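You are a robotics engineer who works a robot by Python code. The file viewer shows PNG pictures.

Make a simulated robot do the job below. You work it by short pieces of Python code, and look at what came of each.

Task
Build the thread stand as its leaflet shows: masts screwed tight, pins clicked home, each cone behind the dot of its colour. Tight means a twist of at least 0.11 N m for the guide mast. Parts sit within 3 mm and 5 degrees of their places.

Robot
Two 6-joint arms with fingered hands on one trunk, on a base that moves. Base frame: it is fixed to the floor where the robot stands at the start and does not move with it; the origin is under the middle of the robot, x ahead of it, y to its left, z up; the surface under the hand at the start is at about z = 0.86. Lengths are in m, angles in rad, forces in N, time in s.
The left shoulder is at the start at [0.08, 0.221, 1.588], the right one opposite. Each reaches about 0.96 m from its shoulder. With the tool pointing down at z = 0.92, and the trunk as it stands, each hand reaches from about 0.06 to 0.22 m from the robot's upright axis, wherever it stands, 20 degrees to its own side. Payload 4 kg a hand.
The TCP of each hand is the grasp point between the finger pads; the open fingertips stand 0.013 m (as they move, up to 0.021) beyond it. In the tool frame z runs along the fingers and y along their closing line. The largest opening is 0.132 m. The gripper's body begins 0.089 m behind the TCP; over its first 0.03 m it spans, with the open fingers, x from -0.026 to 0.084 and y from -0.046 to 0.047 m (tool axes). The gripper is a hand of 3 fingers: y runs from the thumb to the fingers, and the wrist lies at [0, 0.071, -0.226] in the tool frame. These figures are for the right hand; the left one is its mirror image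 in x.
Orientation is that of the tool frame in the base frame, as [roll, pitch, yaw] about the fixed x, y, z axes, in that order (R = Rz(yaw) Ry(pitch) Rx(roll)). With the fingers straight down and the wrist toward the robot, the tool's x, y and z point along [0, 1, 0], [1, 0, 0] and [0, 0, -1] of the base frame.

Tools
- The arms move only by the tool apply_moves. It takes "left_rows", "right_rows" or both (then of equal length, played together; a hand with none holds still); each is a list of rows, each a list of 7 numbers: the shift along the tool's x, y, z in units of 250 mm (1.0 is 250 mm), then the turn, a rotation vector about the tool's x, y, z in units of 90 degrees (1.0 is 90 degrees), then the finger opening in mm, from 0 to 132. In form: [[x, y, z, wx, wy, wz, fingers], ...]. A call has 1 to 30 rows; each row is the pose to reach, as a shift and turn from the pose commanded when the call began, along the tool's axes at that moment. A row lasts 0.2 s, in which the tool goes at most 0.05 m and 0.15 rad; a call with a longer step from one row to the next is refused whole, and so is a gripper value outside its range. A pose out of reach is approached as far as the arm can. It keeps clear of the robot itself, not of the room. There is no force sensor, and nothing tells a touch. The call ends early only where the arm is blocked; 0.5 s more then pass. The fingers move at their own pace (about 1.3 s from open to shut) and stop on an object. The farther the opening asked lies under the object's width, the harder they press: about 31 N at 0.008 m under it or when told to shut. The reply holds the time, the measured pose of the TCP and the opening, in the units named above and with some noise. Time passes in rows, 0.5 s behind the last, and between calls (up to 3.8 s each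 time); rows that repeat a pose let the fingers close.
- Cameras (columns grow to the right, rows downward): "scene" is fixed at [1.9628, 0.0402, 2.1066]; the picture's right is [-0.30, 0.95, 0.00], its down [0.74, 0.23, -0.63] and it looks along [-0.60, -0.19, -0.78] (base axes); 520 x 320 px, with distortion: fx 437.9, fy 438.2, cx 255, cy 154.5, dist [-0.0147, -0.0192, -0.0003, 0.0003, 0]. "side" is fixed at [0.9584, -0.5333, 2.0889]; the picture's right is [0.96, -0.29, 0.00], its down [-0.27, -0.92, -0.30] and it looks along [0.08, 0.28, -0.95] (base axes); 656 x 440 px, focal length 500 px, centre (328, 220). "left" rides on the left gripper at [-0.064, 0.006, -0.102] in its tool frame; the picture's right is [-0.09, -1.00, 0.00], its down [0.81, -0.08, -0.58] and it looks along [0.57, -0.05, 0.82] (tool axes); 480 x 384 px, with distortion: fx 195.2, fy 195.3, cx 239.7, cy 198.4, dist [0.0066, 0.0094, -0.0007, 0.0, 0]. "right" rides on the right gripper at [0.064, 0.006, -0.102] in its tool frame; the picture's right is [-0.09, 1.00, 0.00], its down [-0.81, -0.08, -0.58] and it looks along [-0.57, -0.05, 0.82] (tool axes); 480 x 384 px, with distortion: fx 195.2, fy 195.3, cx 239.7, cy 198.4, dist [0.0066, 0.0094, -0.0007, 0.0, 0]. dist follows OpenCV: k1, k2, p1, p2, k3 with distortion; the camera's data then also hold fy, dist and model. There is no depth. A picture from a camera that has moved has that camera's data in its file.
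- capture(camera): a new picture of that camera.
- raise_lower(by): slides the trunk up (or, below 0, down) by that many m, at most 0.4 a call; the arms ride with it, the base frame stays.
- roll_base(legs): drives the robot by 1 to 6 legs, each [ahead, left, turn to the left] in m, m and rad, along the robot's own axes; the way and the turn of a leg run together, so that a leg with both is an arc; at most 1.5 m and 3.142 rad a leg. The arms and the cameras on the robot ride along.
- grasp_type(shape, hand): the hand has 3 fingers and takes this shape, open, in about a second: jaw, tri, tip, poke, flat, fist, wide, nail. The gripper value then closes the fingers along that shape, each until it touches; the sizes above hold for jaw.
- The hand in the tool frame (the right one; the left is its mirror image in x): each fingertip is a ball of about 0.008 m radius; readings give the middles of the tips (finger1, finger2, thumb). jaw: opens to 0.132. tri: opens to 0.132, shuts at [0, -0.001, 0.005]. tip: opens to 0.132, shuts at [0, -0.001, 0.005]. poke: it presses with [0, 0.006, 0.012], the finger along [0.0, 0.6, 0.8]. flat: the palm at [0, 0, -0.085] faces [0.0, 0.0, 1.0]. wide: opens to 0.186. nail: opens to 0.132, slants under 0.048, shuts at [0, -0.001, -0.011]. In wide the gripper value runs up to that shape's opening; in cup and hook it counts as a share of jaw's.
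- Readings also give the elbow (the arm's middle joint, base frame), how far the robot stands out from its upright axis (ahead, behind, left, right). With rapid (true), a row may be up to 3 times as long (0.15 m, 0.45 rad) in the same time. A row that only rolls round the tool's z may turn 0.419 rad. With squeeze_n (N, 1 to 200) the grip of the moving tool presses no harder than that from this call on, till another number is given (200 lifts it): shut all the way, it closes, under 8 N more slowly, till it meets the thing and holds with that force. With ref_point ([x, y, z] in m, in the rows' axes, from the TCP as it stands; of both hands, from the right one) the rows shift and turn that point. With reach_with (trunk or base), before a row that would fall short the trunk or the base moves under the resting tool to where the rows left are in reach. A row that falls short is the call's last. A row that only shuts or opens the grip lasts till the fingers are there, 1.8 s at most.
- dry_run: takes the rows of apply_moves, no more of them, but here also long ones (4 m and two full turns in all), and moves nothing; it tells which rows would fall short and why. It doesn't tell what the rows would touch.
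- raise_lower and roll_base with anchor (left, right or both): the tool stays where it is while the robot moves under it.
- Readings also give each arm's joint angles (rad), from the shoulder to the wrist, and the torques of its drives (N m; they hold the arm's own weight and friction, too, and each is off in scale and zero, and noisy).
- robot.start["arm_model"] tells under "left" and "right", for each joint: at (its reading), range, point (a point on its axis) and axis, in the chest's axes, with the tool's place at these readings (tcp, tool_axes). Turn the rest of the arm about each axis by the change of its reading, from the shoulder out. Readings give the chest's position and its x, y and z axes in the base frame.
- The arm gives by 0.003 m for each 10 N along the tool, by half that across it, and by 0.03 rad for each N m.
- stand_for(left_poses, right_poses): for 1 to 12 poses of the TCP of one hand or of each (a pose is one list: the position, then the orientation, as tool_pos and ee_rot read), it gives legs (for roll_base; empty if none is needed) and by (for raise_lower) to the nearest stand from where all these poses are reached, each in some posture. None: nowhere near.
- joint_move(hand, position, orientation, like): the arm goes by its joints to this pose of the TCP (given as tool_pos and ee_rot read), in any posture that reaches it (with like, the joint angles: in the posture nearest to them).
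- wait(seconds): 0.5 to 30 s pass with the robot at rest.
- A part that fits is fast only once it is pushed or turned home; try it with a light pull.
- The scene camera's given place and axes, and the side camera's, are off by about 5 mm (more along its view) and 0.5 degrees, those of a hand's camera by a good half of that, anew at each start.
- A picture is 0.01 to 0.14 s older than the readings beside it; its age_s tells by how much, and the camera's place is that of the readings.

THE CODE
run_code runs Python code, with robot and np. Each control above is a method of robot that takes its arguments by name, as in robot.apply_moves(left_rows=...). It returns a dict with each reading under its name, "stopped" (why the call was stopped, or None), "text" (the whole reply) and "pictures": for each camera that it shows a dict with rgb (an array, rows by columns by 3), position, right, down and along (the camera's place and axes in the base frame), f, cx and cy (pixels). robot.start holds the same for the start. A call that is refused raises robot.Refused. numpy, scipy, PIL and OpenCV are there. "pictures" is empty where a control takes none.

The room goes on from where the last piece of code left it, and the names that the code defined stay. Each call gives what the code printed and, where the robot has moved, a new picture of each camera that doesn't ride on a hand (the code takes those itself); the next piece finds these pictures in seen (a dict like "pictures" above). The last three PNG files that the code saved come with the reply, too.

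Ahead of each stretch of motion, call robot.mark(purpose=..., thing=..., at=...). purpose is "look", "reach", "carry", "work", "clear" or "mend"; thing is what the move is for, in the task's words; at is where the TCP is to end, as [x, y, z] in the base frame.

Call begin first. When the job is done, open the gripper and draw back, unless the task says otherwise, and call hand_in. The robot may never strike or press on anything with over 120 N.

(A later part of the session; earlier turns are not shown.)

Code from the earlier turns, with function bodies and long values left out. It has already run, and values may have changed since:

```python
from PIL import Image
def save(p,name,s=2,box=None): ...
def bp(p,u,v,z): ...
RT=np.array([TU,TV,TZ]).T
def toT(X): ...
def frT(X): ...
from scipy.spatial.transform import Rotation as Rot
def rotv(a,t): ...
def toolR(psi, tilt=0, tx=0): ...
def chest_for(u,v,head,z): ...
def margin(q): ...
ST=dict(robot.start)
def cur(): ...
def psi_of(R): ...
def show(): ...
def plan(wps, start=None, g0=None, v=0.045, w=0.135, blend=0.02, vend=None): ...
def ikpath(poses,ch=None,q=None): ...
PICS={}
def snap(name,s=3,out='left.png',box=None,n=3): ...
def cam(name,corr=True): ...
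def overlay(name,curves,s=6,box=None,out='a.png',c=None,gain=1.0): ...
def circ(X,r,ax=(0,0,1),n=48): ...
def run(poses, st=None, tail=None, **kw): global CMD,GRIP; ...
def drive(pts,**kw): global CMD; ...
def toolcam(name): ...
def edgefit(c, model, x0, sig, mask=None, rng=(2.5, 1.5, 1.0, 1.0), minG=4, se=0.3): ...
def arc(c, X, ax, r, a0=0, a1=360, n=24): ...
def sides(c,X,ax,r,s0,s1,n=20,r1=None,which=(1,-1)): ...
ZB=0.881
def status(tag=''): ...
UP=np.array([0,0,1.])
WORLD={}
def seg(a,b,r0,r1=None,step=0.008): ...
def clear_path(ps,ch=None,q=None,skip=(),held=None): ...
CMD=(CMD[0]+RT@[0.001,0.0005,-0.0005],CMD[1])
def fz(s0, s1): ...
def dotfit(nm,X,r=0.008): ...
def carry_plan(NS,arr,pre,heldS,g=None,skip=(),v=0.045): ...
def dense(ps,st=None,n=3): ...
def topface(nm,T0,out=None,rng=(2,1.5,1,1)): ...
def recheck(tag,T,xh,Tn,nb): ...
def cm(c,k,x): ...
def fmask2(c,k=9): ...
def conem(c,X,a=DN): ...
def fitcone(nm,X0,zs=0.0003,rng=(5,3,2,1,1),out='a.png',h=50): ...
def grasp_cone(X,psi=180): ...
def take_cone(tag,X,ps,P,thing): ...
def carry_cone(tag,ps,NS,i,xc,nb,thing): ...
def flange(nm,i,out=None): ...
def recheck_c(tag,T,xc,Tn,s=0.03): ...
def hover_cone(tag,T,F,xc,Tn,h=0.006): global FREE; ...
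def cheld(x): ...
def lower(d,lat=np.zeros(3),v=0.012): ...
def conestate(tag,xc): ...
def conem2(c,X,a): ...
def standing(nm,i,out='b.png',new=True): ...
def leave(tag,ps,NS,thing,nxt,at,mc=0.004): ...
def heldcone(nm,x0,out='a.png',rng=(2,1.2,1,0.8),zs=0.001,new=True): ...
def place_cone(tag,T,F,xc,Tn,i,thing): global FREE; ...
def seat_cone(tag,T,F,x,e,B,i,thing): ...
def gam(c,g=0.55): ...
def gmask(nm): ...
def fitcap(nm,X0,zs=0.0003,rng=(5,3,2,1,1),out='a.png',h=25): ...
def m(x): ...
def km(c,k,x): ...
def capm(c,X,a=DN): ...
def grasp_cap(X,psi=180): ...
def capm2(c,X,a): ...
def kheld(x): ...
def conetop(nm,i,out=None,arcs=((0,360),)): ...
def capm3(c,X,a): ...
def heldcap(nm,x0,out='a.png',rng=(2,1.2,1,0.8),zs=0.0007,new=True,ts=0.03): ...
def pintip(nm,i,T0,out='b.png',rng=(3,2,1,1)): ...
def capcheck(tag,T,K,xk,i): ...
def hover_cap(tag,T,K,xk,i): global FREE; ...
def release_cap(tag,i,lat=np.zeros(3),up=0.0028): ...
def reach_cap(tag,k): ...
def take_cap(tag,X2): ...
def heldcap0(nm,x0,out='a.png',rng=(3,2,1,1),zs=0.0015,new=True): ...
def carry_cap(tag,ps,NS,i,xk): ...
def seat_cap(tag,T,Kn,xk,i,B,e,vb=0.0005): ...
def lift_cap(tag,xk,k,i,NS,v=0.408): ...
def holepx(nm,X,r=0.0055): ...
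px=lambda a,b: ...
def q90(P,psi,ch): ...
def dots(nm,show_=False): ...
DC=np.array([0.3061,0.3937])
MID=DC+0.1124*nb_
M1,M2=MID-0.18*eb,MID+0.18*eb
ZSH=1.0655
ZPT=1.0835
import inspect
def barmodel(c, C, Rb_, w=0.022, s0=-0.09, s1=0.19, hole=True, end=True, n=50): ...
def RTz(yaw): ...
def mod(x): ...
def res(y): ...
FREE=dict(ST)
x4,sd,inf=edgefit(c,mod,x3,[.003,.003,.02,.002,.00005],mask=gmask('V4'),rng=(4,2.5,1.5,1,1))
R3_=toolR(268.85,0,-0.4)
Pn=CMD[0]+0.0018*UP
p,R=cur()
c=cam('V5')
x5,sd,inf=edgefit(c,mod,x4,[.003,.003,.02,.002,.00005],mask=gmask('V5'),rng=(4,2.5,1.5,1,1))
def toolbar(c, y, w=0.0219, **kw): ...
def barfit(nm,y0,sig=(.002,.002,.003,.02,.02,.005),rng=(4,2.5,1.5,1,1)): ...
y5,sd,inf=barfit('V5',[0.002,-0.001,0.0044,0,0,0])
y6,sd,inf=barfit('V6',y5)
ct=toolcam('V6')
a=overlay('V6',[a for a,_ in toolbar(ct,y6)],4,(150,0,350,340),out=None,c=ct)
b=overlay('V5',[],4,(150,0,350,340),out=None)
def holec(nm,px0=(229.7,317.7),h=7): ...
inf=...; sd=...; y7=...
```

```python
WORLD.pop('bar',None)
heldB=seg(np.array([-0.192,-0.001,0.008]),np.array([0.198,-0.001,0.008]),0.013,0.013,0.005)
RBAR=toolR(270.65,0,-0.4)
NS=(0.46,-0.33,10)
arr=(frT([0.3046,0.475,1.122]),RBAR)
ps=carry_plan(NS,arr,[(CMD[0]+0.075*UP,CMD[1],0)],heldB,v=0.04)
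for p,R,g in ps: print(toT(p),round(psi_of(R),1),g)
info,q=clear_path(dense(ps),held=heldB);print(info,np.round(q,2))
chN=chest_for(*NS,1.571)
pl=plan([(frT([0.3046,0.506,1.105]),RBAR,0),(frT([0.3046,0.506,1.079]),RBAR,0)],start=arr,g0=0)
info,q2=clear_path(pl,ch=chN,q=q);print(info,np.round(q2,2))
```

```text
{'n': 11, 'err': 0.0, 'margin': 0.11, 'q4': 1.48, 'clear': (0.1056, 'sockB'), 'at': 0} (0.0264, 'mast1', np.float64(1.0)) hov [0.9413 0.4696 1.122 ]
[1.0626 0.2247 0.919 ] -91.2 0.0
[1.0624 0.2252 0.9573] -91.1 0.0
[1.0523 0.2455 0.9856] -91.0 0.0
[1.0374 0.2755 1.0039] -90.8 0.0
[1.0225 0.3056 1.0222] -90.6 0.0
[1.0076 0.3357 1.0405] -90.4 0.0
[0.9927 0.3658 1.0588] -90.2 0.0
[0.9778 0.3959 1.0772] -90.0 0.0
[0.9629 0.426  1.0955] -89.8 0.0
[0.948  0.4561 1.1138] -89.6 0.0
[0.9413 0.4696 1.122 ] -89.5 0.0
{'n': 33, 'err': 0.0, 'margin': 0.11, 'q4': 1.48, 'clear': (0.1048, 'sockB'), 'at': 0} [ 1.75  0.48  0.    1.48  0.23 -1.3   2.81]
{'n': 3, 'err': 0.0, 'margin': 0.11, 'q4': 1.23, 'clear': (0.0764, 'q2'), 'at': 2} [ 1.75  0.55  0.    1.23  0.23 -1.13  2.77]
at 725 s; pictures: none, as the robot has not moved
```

```python
print([j['range'] for j in robot.start['arm_model']['left']['joints']] if isinstance(robot.start['arm_model']['left'],dict) and 'joints' in robot.start['arm_model']['left'] else robot.start['arm_model']['left'])
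for NS_ in [(0.46,-0.33,10),(0.43,-0.33,10),(0.40,-0.33,10),(0.36,-0.33,10),(0.46,-0.33,15),(0.43,-0.33,15),(0.43,-0.33,5),(0.40,-0.33,5),(0.36,-0.33,5)]:
    chN=chest_for(*NS_,1.571);Qs,E=ikpath([(arr[0],RBAR,0)]+pl,chN,q)
    print(NS_,E.max().round(4),np.round(Qs[0],2),np.round(Qs[-1],2),round(min(margin(q_) for q_ in Qs),2))
```

```text
{'at': [0.13334, 0.73915, 0.0, 0.58032, -0.09425, -2.00922, -0.14259], 'range': [[-1.8675, 1.8675], [-1.15192, 2.16421], [0.0, 0.0], [0.03491, 2.56563], [-2.86234, 2.86234], [-2.00713, 2.00713], [-3.00197, 3.00197]], 'point': [[0.0738, 0.2209, 0.104], [0.0742, 0.2209, 0.0004], [0.1496, 0.231, -0.0825], [0.3533, 0.2582, -0.2501], [0.4492, 0.271, -0.3138], [0.6727, 0.301, -0.3708], [0.628, 0.301, -0.4247]], 'axis': [[-0.0037, 0.0, 1.0], [0.133, -0.9911, 0.0005], [0.0, 0.0, 0.0], [0.133, -0.9911, 0.0005], [-0.9609, -0.1288, 0.2452], [0.1096, -0.9898, -0.0907], [0.6382, 0.0001, 0.7699]], 'slides': [False, False, False, False, False, False, False], 'tcp': [0.6033, 0.301, -0.5968], 'tool_axes': [[-0.0002, 1.0, 0.0], [1.0, 0.0002, 0.006], [0.006, 0.0, -1.0]]}
(0.46, -0.33, 10) 0.0 [ 1.77  0.49  0.    1.46  0.23 -1.3   2.79] [ 1.75  0.55  0.    1.23  0.23 -1.13  2.77] 0.1
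(0.43, -0.33, 10) 0.0 [ 1.71  0.46  0.    1.5   0.2  -1.3   2.85] [ 1.7   0.52  0.    1.28  0.2  -1.14  2.83] 0.15
(0.4, -0.33, 10) 0.0 [ 1.66  0.44  0.    1.54  0.16 -1.31  2.9 ] [ 1.65  0.49  0.    1.32  0.16 -1.14  2.89] 0.1
(0.36, -0.33, 10) 0.0 [ 1.58  0.41  0.    1.58  0.11 -1.31  2.97] [ 1.57  0.47  0.    1.36  0.11 -1.15  2.96] 0.03
(0.46, -0.33, 15) 0.0 [ 1.65  0.46  0.    1.5   0.21 -1.3   2.83] [ 1.63  0.52  0.    1.28  0.21 -1.14  2.81] 0.17
(0.43, -0.33, 15) 0.0 [ 1.59  0.44  0.    1.54  0.17 -1.31  2.88] [ 1.58  0.49  0.    1.32  0.17 -1.15  2.87] 0.12
(0.43, -0.33, 5) 0.0 [ 1.83  0.49  0.    1.46  0.22 -1.29  2.81] [ 1.82  0.55  0.    1.23  0.22 -1.12  2.79] 0.03
(0.4, -0.33, 5) 0.0 [ 1.78  0.46  0.    1.5   0.19 -1.3   2.87] [ 1.77  0.52  0.    1.28  0.19 -1.13  2.85] 0.09
(0.36, -0.33, 5) 0.0 [ 1.71  0.44  0.    1.54  0.14 -1.3   2.94] [ 1.7   0.49  0.    1.32  0.14 -1.14  2.93] 0.06
at 725 s; pictures: none, as the robot has not moved
```

```python
NS=(0.44,-0.33,11)
ps=carry_plan(NS,arr,[(CMD[0]+0.075*UP,CMD[1],0)],heldB,v=0.04)
info,q=clear_path(dense(ps),held=heldB);print(info,np.round(q,2));assert info['clear'][0]>0.02 and info['err']<1e-3
run(ps,CMD);status()
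snap('W0',out=None);yW,sd,inf=barfit('W0',y7,rng=(2.5,1.5,1,1));print(np.round(yW,4),inf,holec('W0'))
if abs(yW[2]-y7[2])<0.0008 and abs(yW[4]-y7[4])<0.02 and inf[0]>80:
    drive([NS]);show();status();snap('W1',s=2,out='W1.png')
    y1,sd,inf=barfit('W1',yW,rng=(2.5,1.5,1,1));print(np.round(y1,4),inf,holec('W1'))
else: save(PICS['W0'],'W0.png',2)
```

```text
{'n': 11, 'err': 0.0, 'margin': 0.15, 'q4': 1.51, 'clear': (0.1055, 'sockB'), 'at': 0} (0.0264, 'mast1', np.float64(1.0)) hov [0.9753 0.4718 1.122 ]
{'n': 33, 'err': 0.0, 'margin': 0.15, 'q4': 1.51, 'clear': (0.1048, 'sockB'), 'at': 0} [ 1.69  0.46  0.    1.51  0.2  -1.31  2.85]
 psi -90.5 TCP [0.9758 0.4718 1.1222] lag mm [0.4 0.1 0.2] rot lag [-0.0016  0.001  -0.0004] tau [7.24, -0.06, 0.87, -0.13] w 0.018 tips [[-11.3, 15.1, 4.9], [12.4, 14.6, 4.7], [0.6, -18.8, 4.9]]
[ 0.0091 -0.001   0.0024 -0.0041 -0.0246  0.0027] (104, 128, 0.32) [231.5981 316.8919]
at 728 s; pictures: scene, side, W0.png
```

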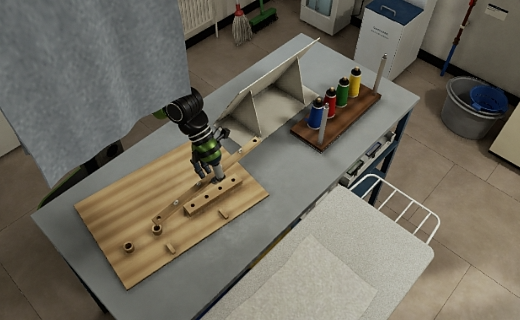

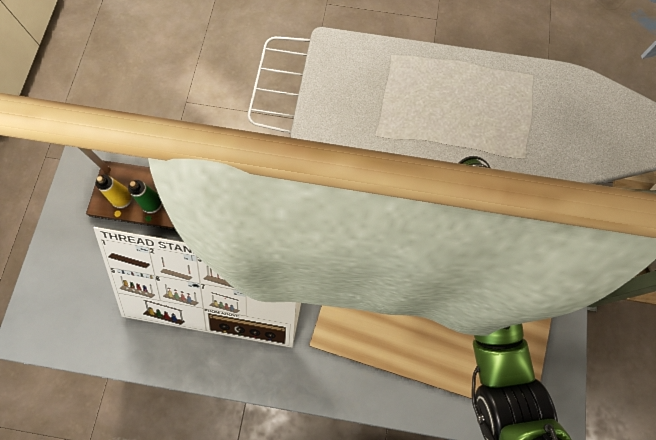

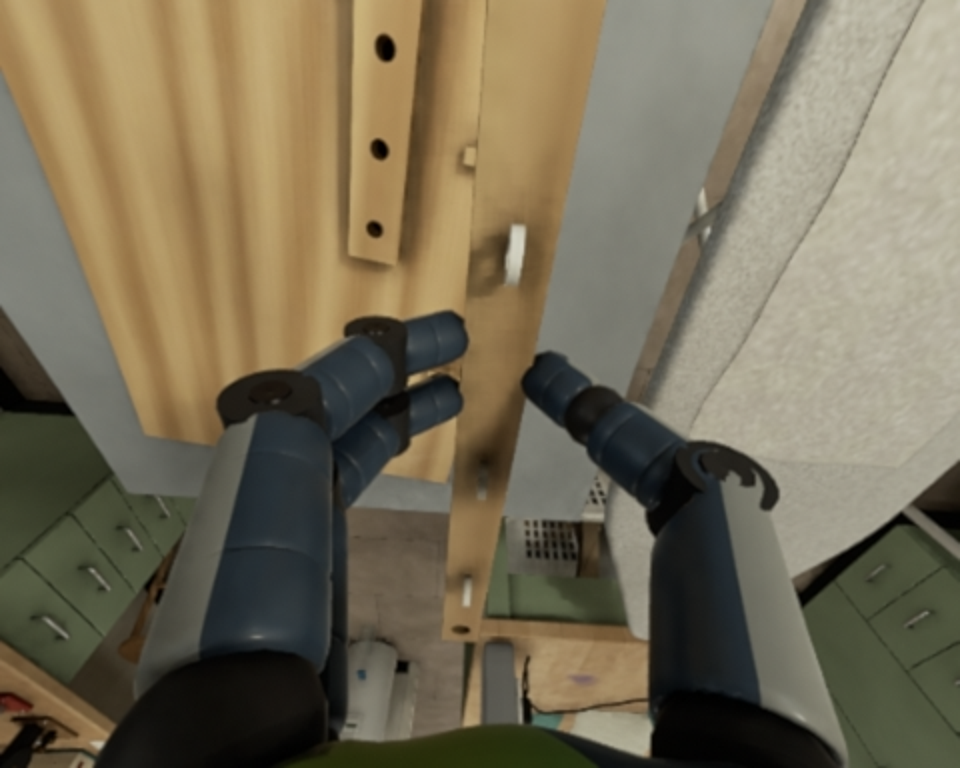

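```python
ct=toolcam('W0')
def strip(nm,y=None,s=8):
    ct=toolcam(nm);cv=[] if y is None else [a for a,_ in toolbar(ct,y)]
    return np.vstack([overlay(nm,cv,s,(225,100,290,150),out=None,c=ct),overlay(nm,cv,s,(218,150,283,210),out=None,c=ct),overlay(nm,cv,s,(200,280,265,330),out=None,c=ct)])
Image.fromarray(np.hstack([strip('V7',y7),strip('W0',y7),strip('W0',yW)])).save('cmp.png')
```

```text
at 728 s; pictures: cmp.png
```

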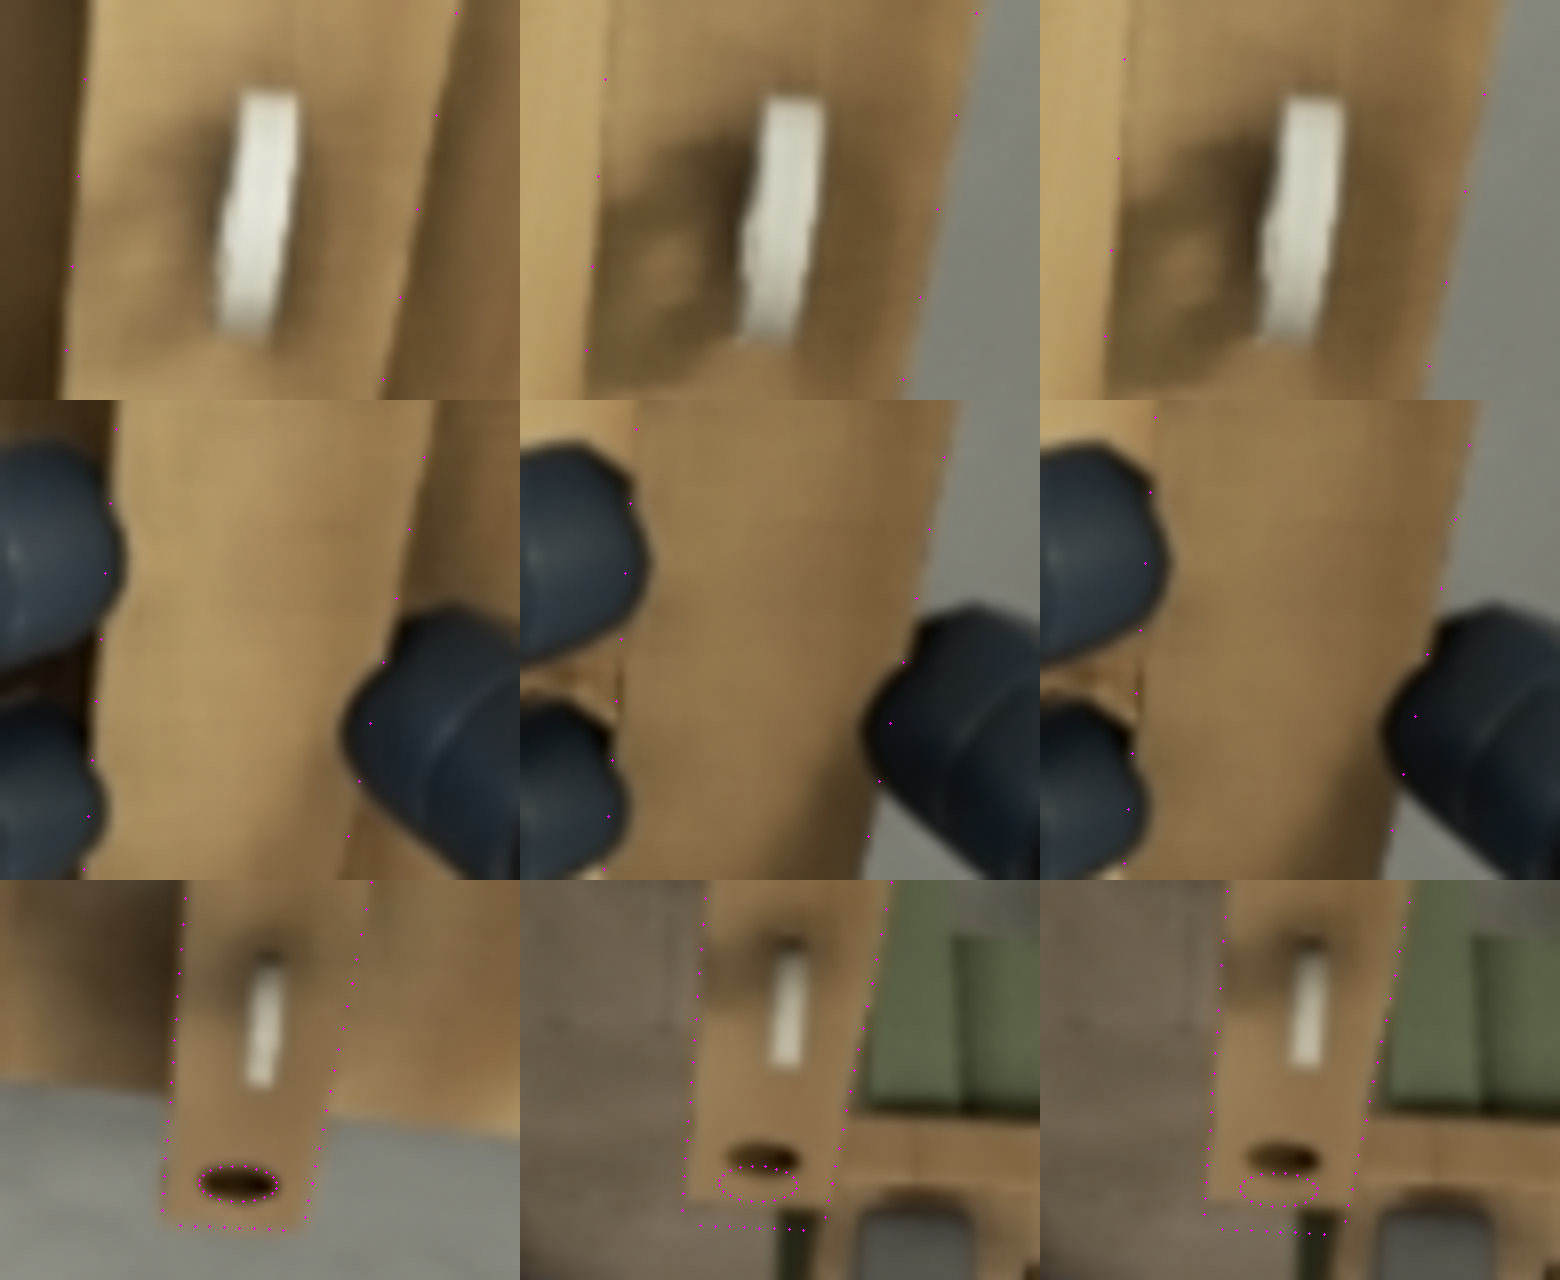

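```python
drive([NS]);show();status();snap('W1',s=2,out='W1.png')
Image.fromarray(np.hstack([strip('V7',y7),strip('W0',y7),strip('W1',y7)])).save('cmp2.png')
```

```text
t 732.2 TCP(T) [0.2991 0.4689 1.1213] psi -89.1 z(T) [-0.0049 -0.0067 -1.    ] grip 0.0183 stand [ 0.436 -0.336 11.264] chest z 1.5703
  q [1.702, 0.457, 0.0, 1.513, 0.206, -1.309, 2.841] tau [3.09, 19.72, -0.13, 7.05, -0.08, 0.87, -0.13]
 psi -89.1 TCP [0.2991 0.4689 1.1213] lag mm [0. 0. 0.] rot lag [0. 0. 0.] tau [7.05, -0.08, 0.87, -0.13] w 0.0183 tips [[-11.9, 14.5, 4.0], [12.4, 14.6, 4.7], [0.5, -18.4, 4.4]]
at 732 s; pictures: scene, side, W1.png, cmp2.png
```

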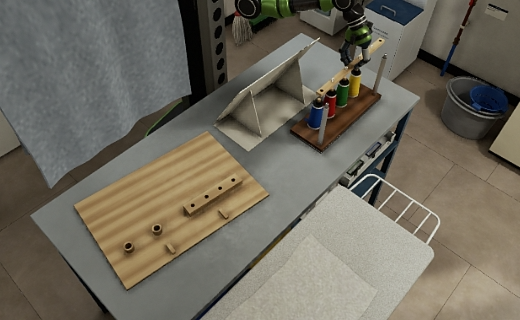

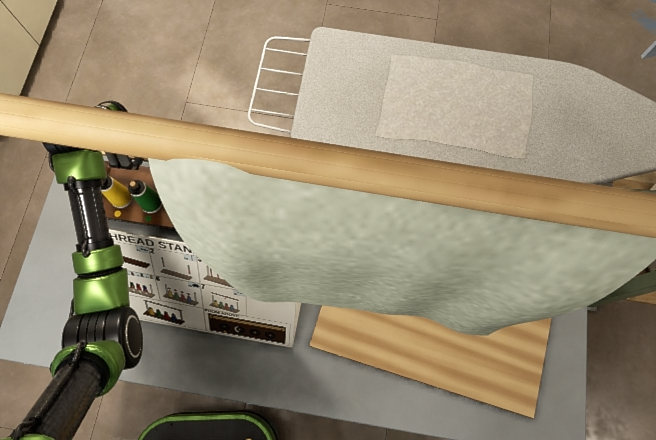

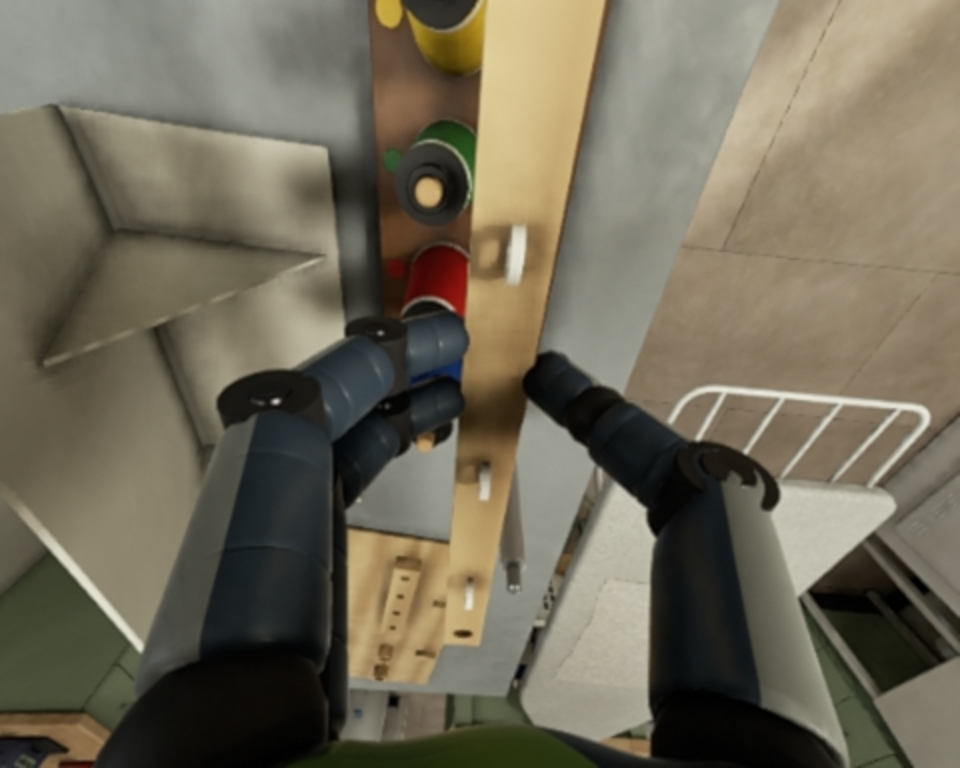

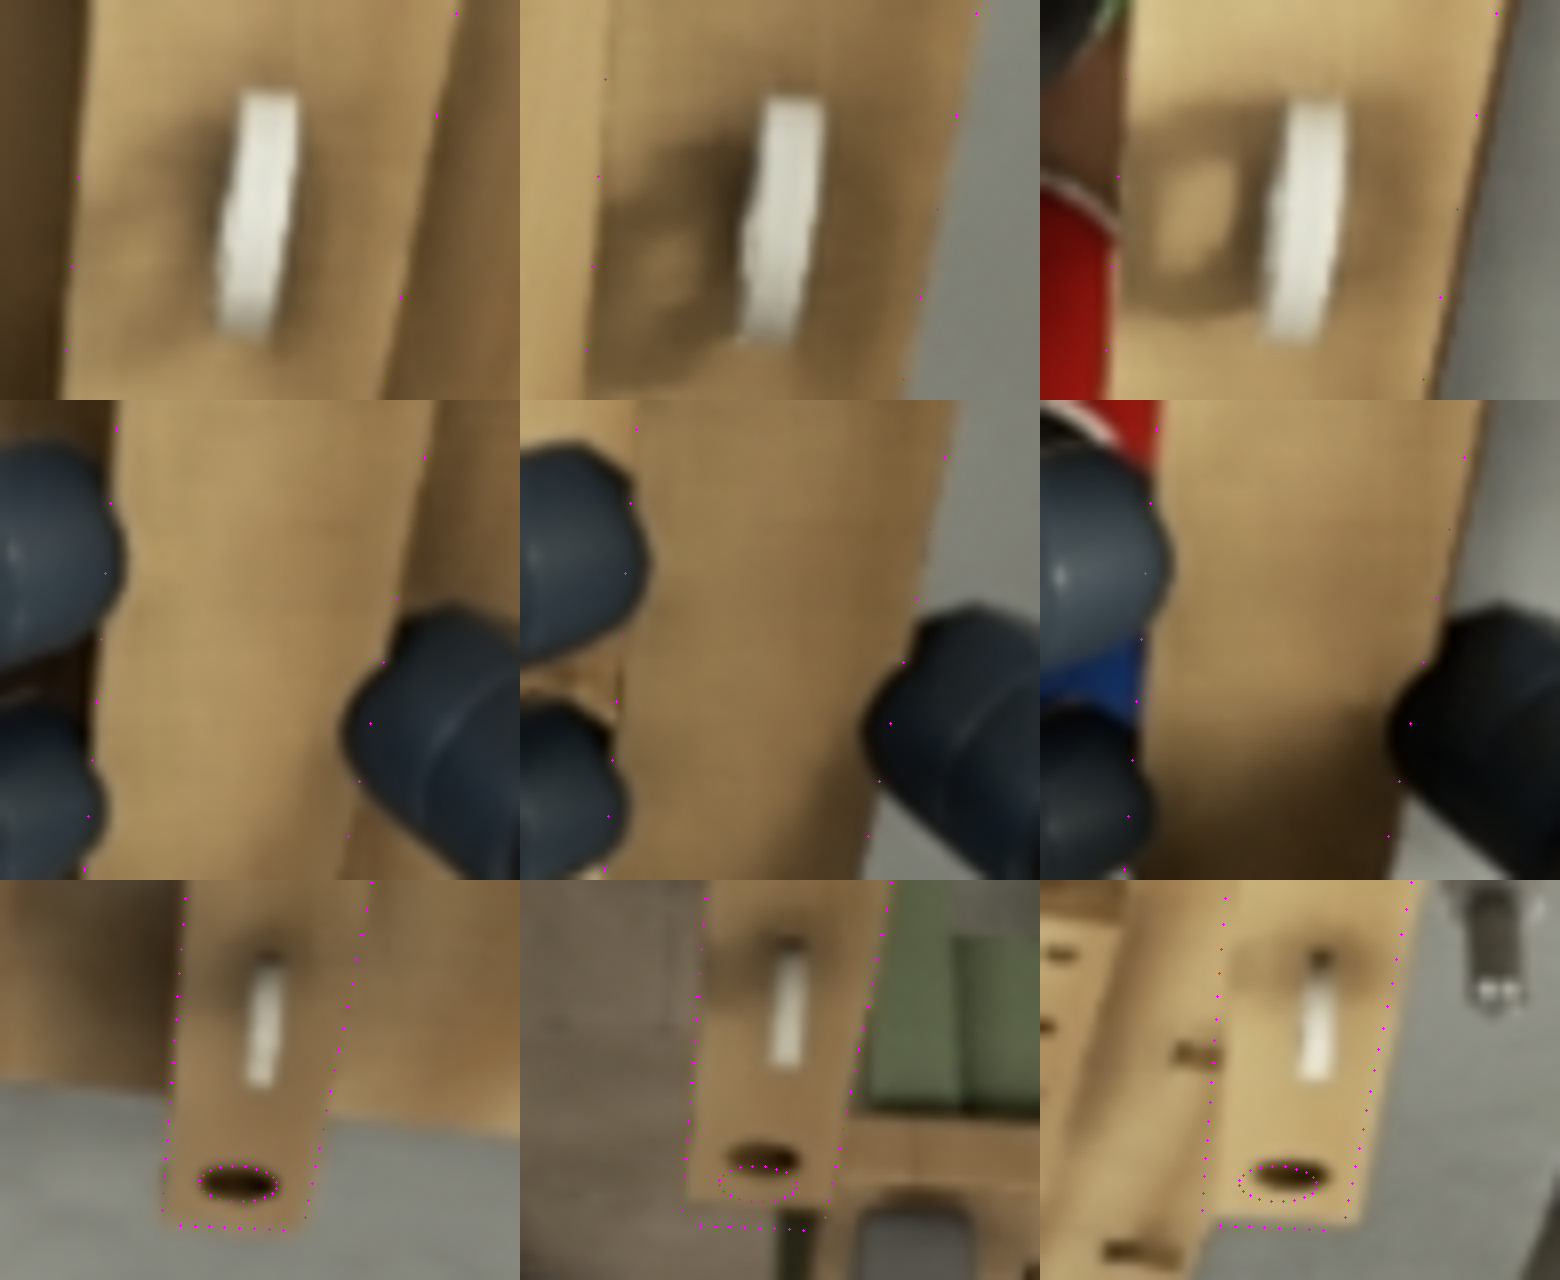

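```python
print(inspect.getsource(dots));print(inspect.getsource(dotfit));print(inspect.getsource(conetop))
c=cam('W1')
yaw=np.radians(0.78);a_=np.array([np.cos(yaw),np.sin(yaw)]);b_=np.array([-np.sin(yaw),np.cos(yaw)])
cv=[circ(frT([*(DC+a_*s),ZB]),0.009) for s in(-0.12,-0.04,0.04,0.12)]
cv+=[circ(frT([*M2,ZSH]),0.008),circ(frT([*M2,ZPT]),0.003),circ(frT([*M2,ZPT-0.002]),0.005)]
A=overlay('W1',cv,6,(175,0,255,150),out=None);B=overlay('W1',cv,10,(225,220,285,310),out=None)
B2=overlay('W1',[],10,(225,220,285,310),out=None)
Image.fromarray(np.hstack([A,B,B2])).save('W1b.png')
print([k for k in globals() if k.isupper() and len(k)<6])
```

```text
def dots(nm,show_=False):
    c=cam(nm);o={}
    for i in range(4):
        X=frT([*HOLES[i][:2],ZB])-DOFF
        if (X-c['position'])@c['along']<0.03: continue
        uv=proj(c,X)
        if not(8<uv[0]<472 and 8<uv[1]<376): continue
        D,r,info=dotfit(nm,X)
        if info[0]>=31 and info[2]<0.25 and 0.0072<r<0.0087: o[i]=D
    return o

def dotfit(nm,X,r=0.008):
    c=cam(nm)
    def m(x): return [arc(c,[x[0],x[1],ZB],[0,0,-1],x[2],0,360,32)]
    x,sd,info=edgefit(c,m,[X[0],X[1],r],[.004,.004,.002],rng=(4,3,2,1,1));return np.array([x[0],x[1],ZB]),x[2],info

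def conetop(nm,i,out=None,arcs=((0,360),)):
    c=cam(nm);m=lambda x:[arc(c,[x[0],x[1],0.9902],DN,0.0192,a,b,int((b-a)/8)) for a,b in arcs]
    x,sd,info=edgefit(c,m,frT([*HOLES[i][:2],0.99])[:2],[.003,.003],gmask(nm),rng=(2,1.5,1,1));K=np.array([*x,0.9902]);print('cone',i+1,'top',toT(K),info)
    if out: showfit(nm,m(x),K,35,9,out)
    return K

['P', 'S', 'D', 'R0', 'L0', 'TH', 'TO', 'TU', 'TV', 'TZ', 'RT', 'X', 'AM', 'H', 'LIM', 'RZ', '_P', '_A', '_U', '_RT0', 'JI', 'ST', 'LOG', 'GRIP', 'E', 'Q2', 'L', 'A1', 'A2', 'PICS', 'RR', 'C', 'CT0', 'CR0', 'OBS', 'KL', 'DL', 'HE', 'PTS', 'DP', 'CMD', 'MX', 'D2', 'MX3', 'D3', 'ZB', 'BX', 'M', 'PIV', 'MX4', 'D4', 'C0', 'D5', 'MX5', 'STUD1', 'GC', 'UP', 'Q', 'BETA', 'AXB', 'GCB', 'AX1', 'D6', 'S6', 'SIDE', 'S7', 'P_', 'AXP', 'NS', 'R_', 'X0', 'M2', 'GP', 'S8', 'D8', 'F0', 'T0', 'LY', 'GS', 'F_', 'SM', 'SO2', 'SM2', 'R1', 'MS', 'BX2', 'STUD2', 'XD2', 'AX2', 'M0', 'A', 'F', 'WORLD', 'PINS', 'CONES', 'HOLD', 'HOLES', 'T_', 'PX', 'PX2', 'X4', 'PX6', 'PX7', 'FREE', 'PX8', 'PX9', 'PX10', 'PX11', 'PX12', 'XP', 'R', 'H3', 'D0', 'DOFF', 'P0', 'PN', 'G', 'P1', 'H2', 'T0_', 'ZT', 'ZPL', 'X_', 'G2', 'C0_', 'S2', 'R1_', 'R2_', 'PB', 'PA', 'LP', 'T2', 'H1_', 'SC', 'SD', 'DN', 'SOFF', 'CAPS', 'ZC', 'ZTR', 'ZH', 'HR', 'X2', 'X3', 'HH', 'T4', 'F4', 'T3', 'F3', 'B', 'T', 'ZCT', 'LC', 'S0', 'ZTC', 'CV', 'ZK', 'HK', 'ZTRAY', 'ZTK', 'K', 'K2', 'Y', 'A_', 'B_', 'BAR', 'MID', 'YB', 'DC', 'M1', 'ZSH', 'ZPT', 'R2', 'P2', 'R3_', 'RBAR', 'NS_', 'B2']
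at 732 s; pictures: W1b.png
```

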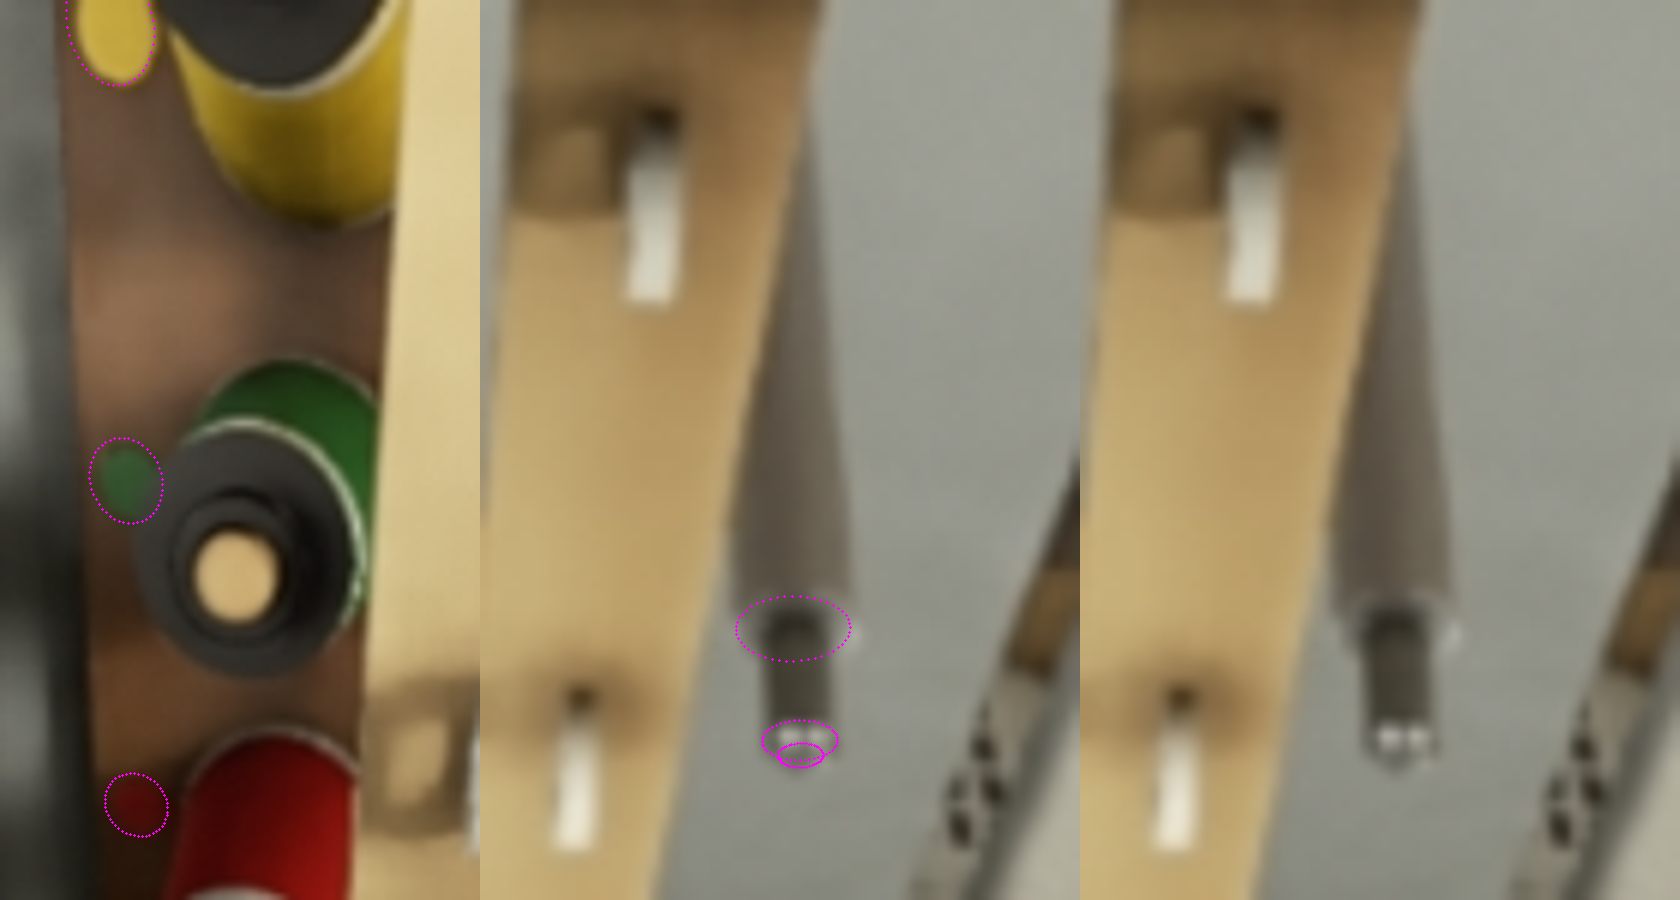

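```python
def boardF(x):
    # x: du,dv,dyaw -> function from board coords (s along, t toward the masts from the dots' line, z) to base
    yw=np.radians(0.78)+x[2];a=np.array([np.cos(yw),np.sin(yw)]);b=np.array([-np.sin(yw),np.cos(yw)])
    return (lambda s,t,z: frT([*(DC+np.array(x[:2])+a*s+b*t),z])),RT@np.r_[a,0]
SM_=float((MID-DC)@a_);TM_=float((MID-DC)@b_);print(SM_,TM_)
def standmodel(c,x,use=('dots','edge','mast')):
    F_,a=boardF(x);m=[]
    if 'dots' in use:
        for s in(-0.12,-0.04,0.04): m.append(arc(c,F_(s,0,ZB),[0,0,-1],0.008,0,360,28))
    if 'edge' in use:
        s=np.linspace(-0.13,0.09,40);m.append((np.array([F_(k,x[3],ZB) for k in s]),np.tile(a,(40,1))))
    if 'mast' in use:
        X=F_(SM_+0.18,TM_+x[5],0)
        m+=sides(c,X,UP,x[4],1.035,1.062,10,which=(1,-1));m+=sides(c,X,UP,0.005,1.069,1.079,8)
    return m
e0=toT(bp(c,175+92/6-.4,800/6-.4,ZB));print('edge t',(e0[:2]-DC)@b_)
x0=[0,0,0,(e0[:2]-DC)@b_,0.0085,0]
xs,sd,inf=edgefit(c,lambda x:standmodel(c,x),x0,[.003,.003,.01,.002,.001,.002],mask=gmask('W1'),rng=(1.5,1,1),minG=5)
print(np.round(xs,4),np.round(sd,4),inf)
for use in(('dots',),('edge',),('dots','edge')):
    x_,sd,inf=edgefit(c,lambda x:standmodel(c,x,use),xs,[.003,.003,.01,.002,.001,.002],mask=gmask('W1'),rng=(1.5,1,1),minG=5);print(use,np.round(x_,4),np.round(sd,4),inf)
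F_,_=boardF(xs);print('M1',toT(F_(SM_-0.18,TM_+xs[5],ZPT)),'M2',toT(F_(SM_+0.18,TM_+xs[5],ZPT)))
cv=[a for a,_ in standmodel(c,xs)]
A=overlay('W1',cv,6,(175,0,255,150),out=None,gain=1.4);B=overlay('W1',cv,10,(225,220,285,310),out=None)
Image.fromarray(np.hstack([A,B])).save('W1c.png')
```

```text
2.1115794548530825e-18 0.11240000000000003
edge t -0.012561241491983918
[ 0.0002  0.0012 -0.001  -0.0126  0.0087 -0.0007] [0.0001 0.0002 0.0014 0.0002 0.0001 0.0004] (131, 160, 0.32)
('dots',) [ 0.0003  0.0011 -0.0024 -0.0126  0.0087 -0.0007] [0.0001 0.0002 0.0019 0.002  0.001  0.002 ] (60, 84, 0.35)
('edge',) [ 0.0002  0.0012  0.0007 -0.0126  0.0087 -0.0007] [0.003  0.0017 0.002  0.0017 0.001  0.002 ] (36, 40, 0.32)
('dots', 'edge') [ 0.0002  0.0012 -0.0007 -0.0126  0.0087 -0.0007] [0.0001 0.0002 0.0014 0.0002 0.001  0.002 ] (97, 124, 0.35)
M1 [0.1249 0.5043 1.0835] M2 [0.4849 0.5088 1.0835]
at 732 s; pictures: W1c.png
```

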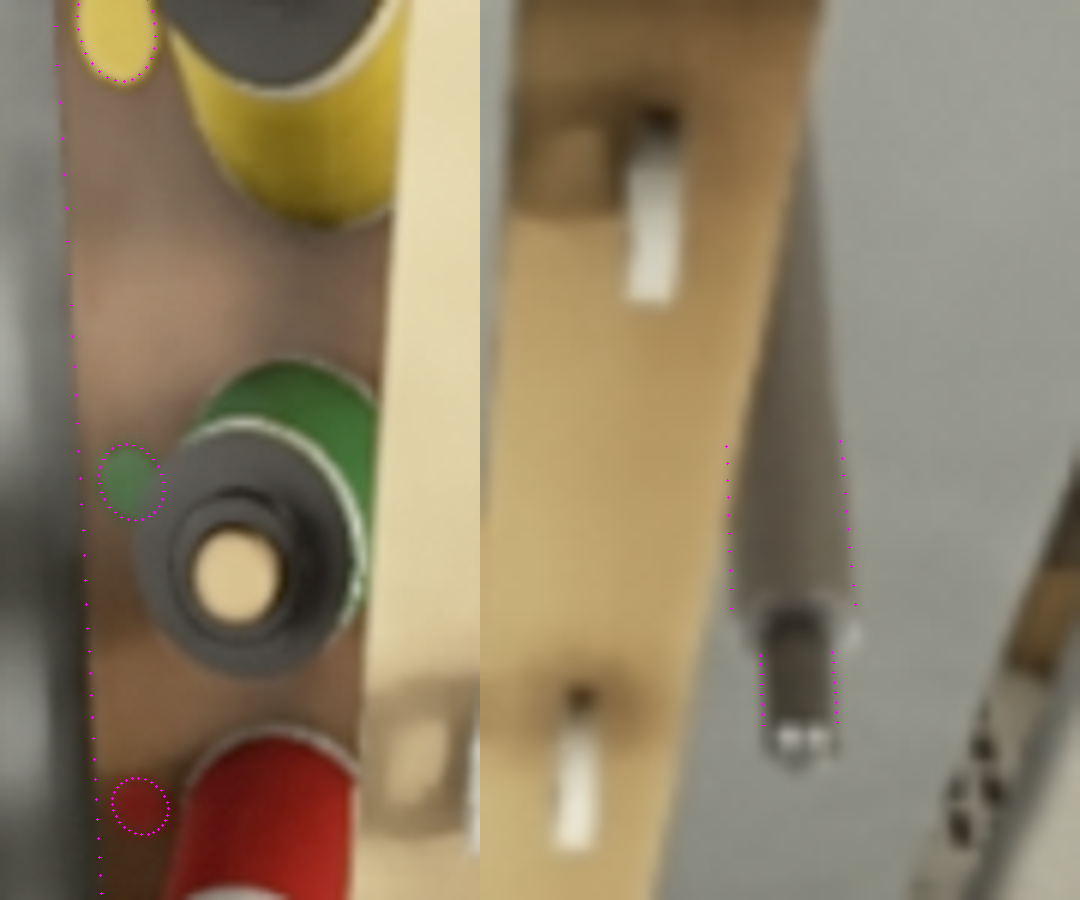

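```python
def eyes(c,C,Rb_,h,ro,ss=(-0.04,0.04,0.12),both=(True,False,False)):
    a,b,n_=Rb_.T;m=[]
    for s,bo in zip(ss,both):
        E_=C+a*s+n_*h;d=c['position']-E_;d2=np.array([d@a,d@n_]);D_=np.linalg.norm(d2);e=d2/D_;ca=ro/D_;sa=np.sqrt(1-ca*ca)
        for sg in((1,-1) if bo else (-1,)):
            q_=e*ca+sg*sa*np.array([-e[1],e[0]]);P_=E_+ro*(a*q_[0]+n_*q_[1]);t=np.linspace(-0.0006,0.0006,8)[:,None]
            m.append((P_+b*t,np.tile(b,(8,1))))
    return m
def fullbar(c,y,h=0.009,ro=0.0066,hole=True,w=0.0219):
    Rb_=rotv([0,0,1],y[3])@rotv([0,1,0],y[4])@rotv([1,0,0],y[5])@np.diag([1,-1,-1.]);C_=np.array(y[:3])
    return barmodel(c,C_,Rb_,w,hole=hole,end=hole)+eyes(c,C_,Rb_,h,ro)
res_={}
for nm,y0 in(('V2',None),('V3',None),('V4',None)):
    c_=cam(nm);R_=c_['R'];t_=c_['t']
    Cb=R_.T@(frT([1.063,0.2272,0.8787])-t_);Rb0=R_.T@RTz(-0.0212)@np.diag([1,-1,-1.]);e=Rot.from_matrix(Rb0).as_euler('ZYX')
    ct=toolcam(nm);y0=np.r_[Cb,e,0.009,0.0066]
    y,sd,inf=edgefit(ct,lambda y:fullbar(ct,y[:6],y[6],y[7]),y0,[.003,.002,.002,.01,.01,.003,.002,.001],mask=gmask(nm),rng=(2.5,1.5,1,1))
    print(nm,np.round(y,4),np.round(sd,4),inf,'centre',toT(t_+R_@y[:3]),'pitch err',round(y[4]-e[1],4));res_[nm]=y
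ct=toolcam('V3');y=res_['V3']
cv=[a for a,_ in fullbar(ct,y[:6],y[6],y[7])]
Image.fromarray(np.hstack([overlay('V3',cv,9,(225,100,290,150),out=None,c=ct),overlay('V3',cv,9,(210,215,275,265),out=None,c=ct),overlay('V3',cv,9,(200,280,265,330),out=None,c=ct)])).save('eye.png')
```

```text
V2 [ 0.      0.0015  0.0249 -0.0031  0.0047  0.0002  0.007   0.0068] [0.0001 0.     0.0002 0.0003 0.0013 0.003  0.0002 0.    ] (158, 160, 0.18) centre [1.0631 0.2271 0.8794] pitch err 0.0006
V3 [-0.0002 -0.0006  0.0034 -0.0027  0.0003  0.0217  0.0077  0.0066] [0.0001 0.     0.0002 0.0003 0.001  0.003  0.0001 0.    ] (154, 160, 0.24) centre [1.0625 0.2274 0.8792] pitch err 0.0021
V4 [-0.0005 -0.0002  0.0026 -0.0024  0.0009  0.0145  0.008   0.0063] [0.0001 0.     0.0002 0.0003 0.001  0.003  0.0002 0.    ] (153, 160, 0.23) centre [1.0624 0.227  0.8794] pitch err 0.0029
at 732 s; pictures: eye.png
```

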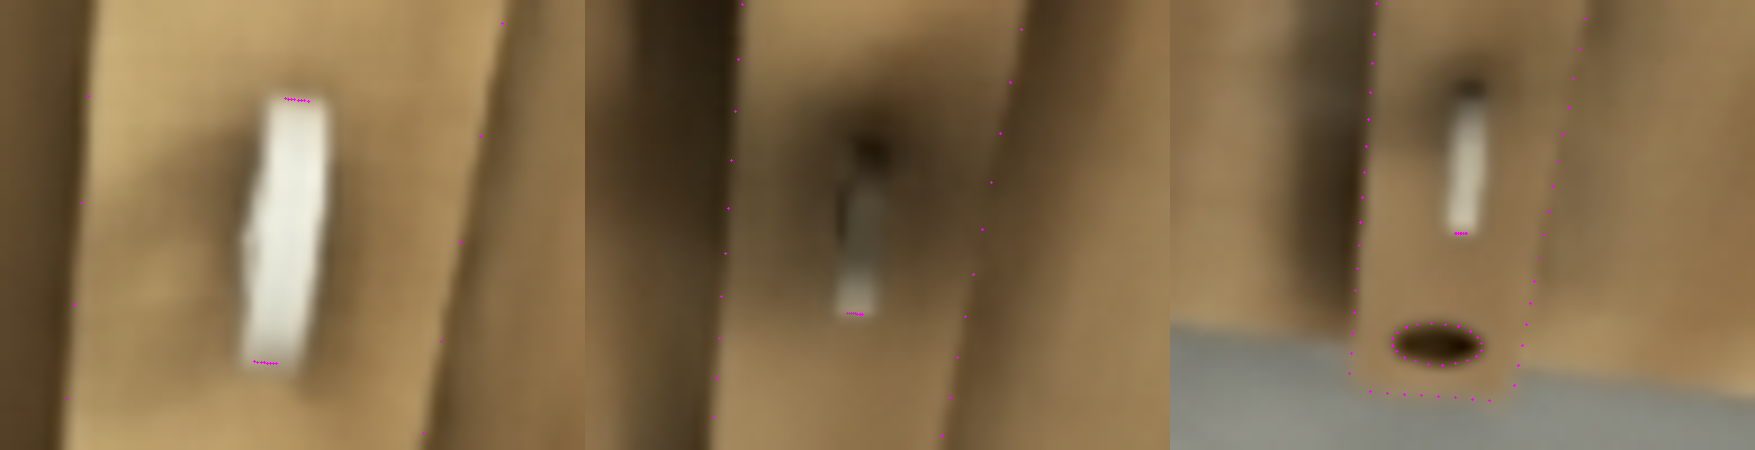

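```python
def barnow(nm,y0,out=None,sig=(.002,.002,.002,.01,.02,.01),rng=(2.5,1.5,1,1)):
    ct=toolcam(nm)
    y,sd,inf=edgefit(ct,lambda y:fullbar(ct,y,0.0077,0.0066),y0,sig,mask=gmask(nm),rng=rng)
    c_=cam(nm);Rb_=rotv([0,0,1],y[3])@rotv([0,1,0],y[4])@rotv([1,0,0],y[5])
    Hs=[toT(c_['t']+c_['R']@(y[:3]+Rb_[:,0]*s)) for s in(-0.18,0.18)]
    print(nm,np.round(y,4),np.round(sd,4),inf,'\n  holes (top)',Hs)
    if out:
        cv=[a for a,_ in fullbar(ct,y,0.0077,0.0066)]
        Image.fromarray(np.hstack([overlay(nm,cv,5,(220,0,320,150),out=None,c=ct),overlay(nm,cv,5,(190,185,290,335),out=None,c=ct)])).save(out)
    return y,np.array(Hs)
y1,Hs=barnow('W1',[0,-0.0015,0.003,-0.006,-0.015,0],out='W1d.png')
```

```text
W1 [ 0.0004 -0.0016  0.0034 -0.0091 -0.0107  0.0121] [0.0001 0.     0.0001 0.0003 0.0008 0.0086] (146, 160, 0.28) 
  holes (top) [array([0.1194, 0.4665, 1.1193]), array([0.4792, 0.4755, 1.114 ])]
at 732 s; pictures: W1d.png
```

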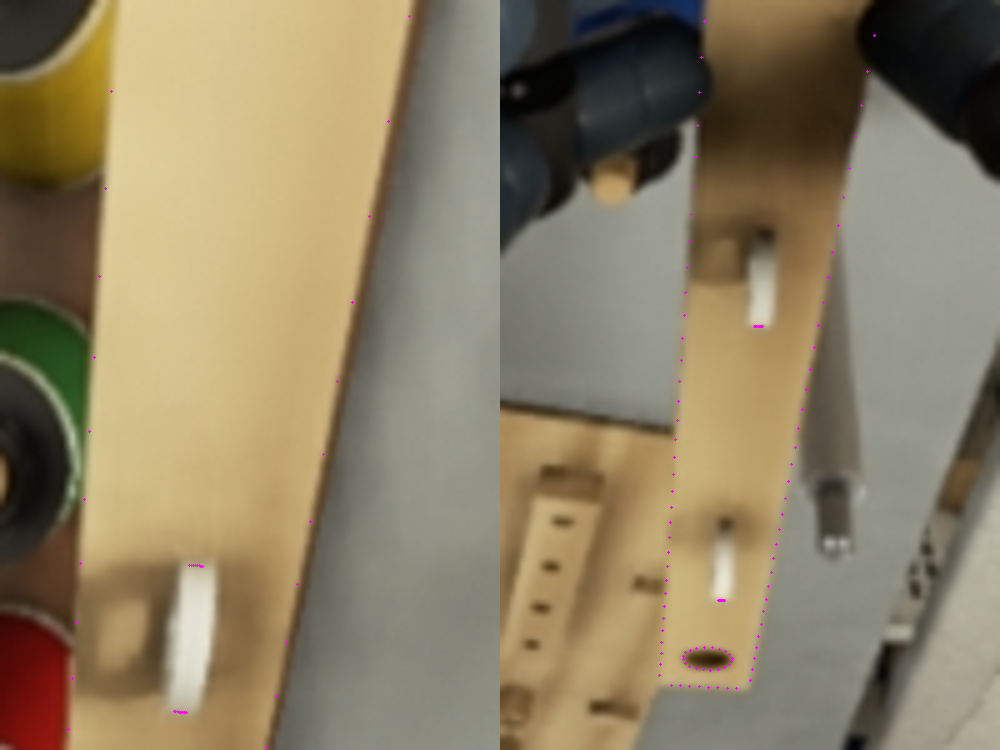

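```python
MT=np.array([[0.1249,0.5043],[0.4849,0.5088]])
def aim(Hs,MT,dz,dp=0.0):
    # commanded pose that brings both holes over MT; dp: raise the +u end by this pitch (rad)
    dy=np.arctan2(*(MT[1]-MT[0])[::-1])-np.arctan2(*(Hs[1]-Hs[0])[1::-1])
    dR=RT@rotv([0,0,1],dy)@rotv([0,1,0],-dp)@RT.T;p,R=cur();Cb=frT(Hs.mean(0));Ct=frT([*MT.mean(0),Hs.mean(0)[2]+dz])
    pn=Ct+dR@(p-Cb);print('shift mm',np.round(1000*(pn-p)@RT,1),'yaw',round(dy,4));return CMD[0]+pn-p,dR@CMD[1]
Pn,Rn=aim(Hs,MT,-0.0135)
mid=CMD[0]+(Pn-CMD[0])*np.array([0.8,0.8,0.3])
ps=plan([(mid,Rn,0),(Pn,Rn,0)],start=CMD,v=0.014,blend=0.008);print(len(ps))
run(ps,CMD);status();FREE=dict(ST)
snap('W2',s=2,out='W2.png');y2,Hs2=barnow('W2',y1,out='W2d.png')
```

```text
shift mm [  5.6  35.6 -13.5] yaw -0.0126
4
 psi -89.5 TCP [0.3033 0.504  1.1087] lag mm [-1.4 -0.4  0.9] rot lag [-0.003  -0.003   0.0056] tau [7.11, -0.13, 1.0, -0.08] w 0.0183 tips [[-11.9, 14.5, 4.0], [12.4, 14.6, 4.7], [0.5, -18.4, 4.4]]
W2 [ 0.0005 -0.0015  0.0036 -0.0097 -0.0093  0.017 ] [0.0001 0.     0.0001 0.0003 0.0008 0.0085] (147, 160, 0.24) 
  holes (top) [array([0.1232, 0.5019, 1.1066]), array([0.4831, 0.5083, 1.1028])]
at 733 s; pictures: scene, side, W2.png, W2d.png
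```

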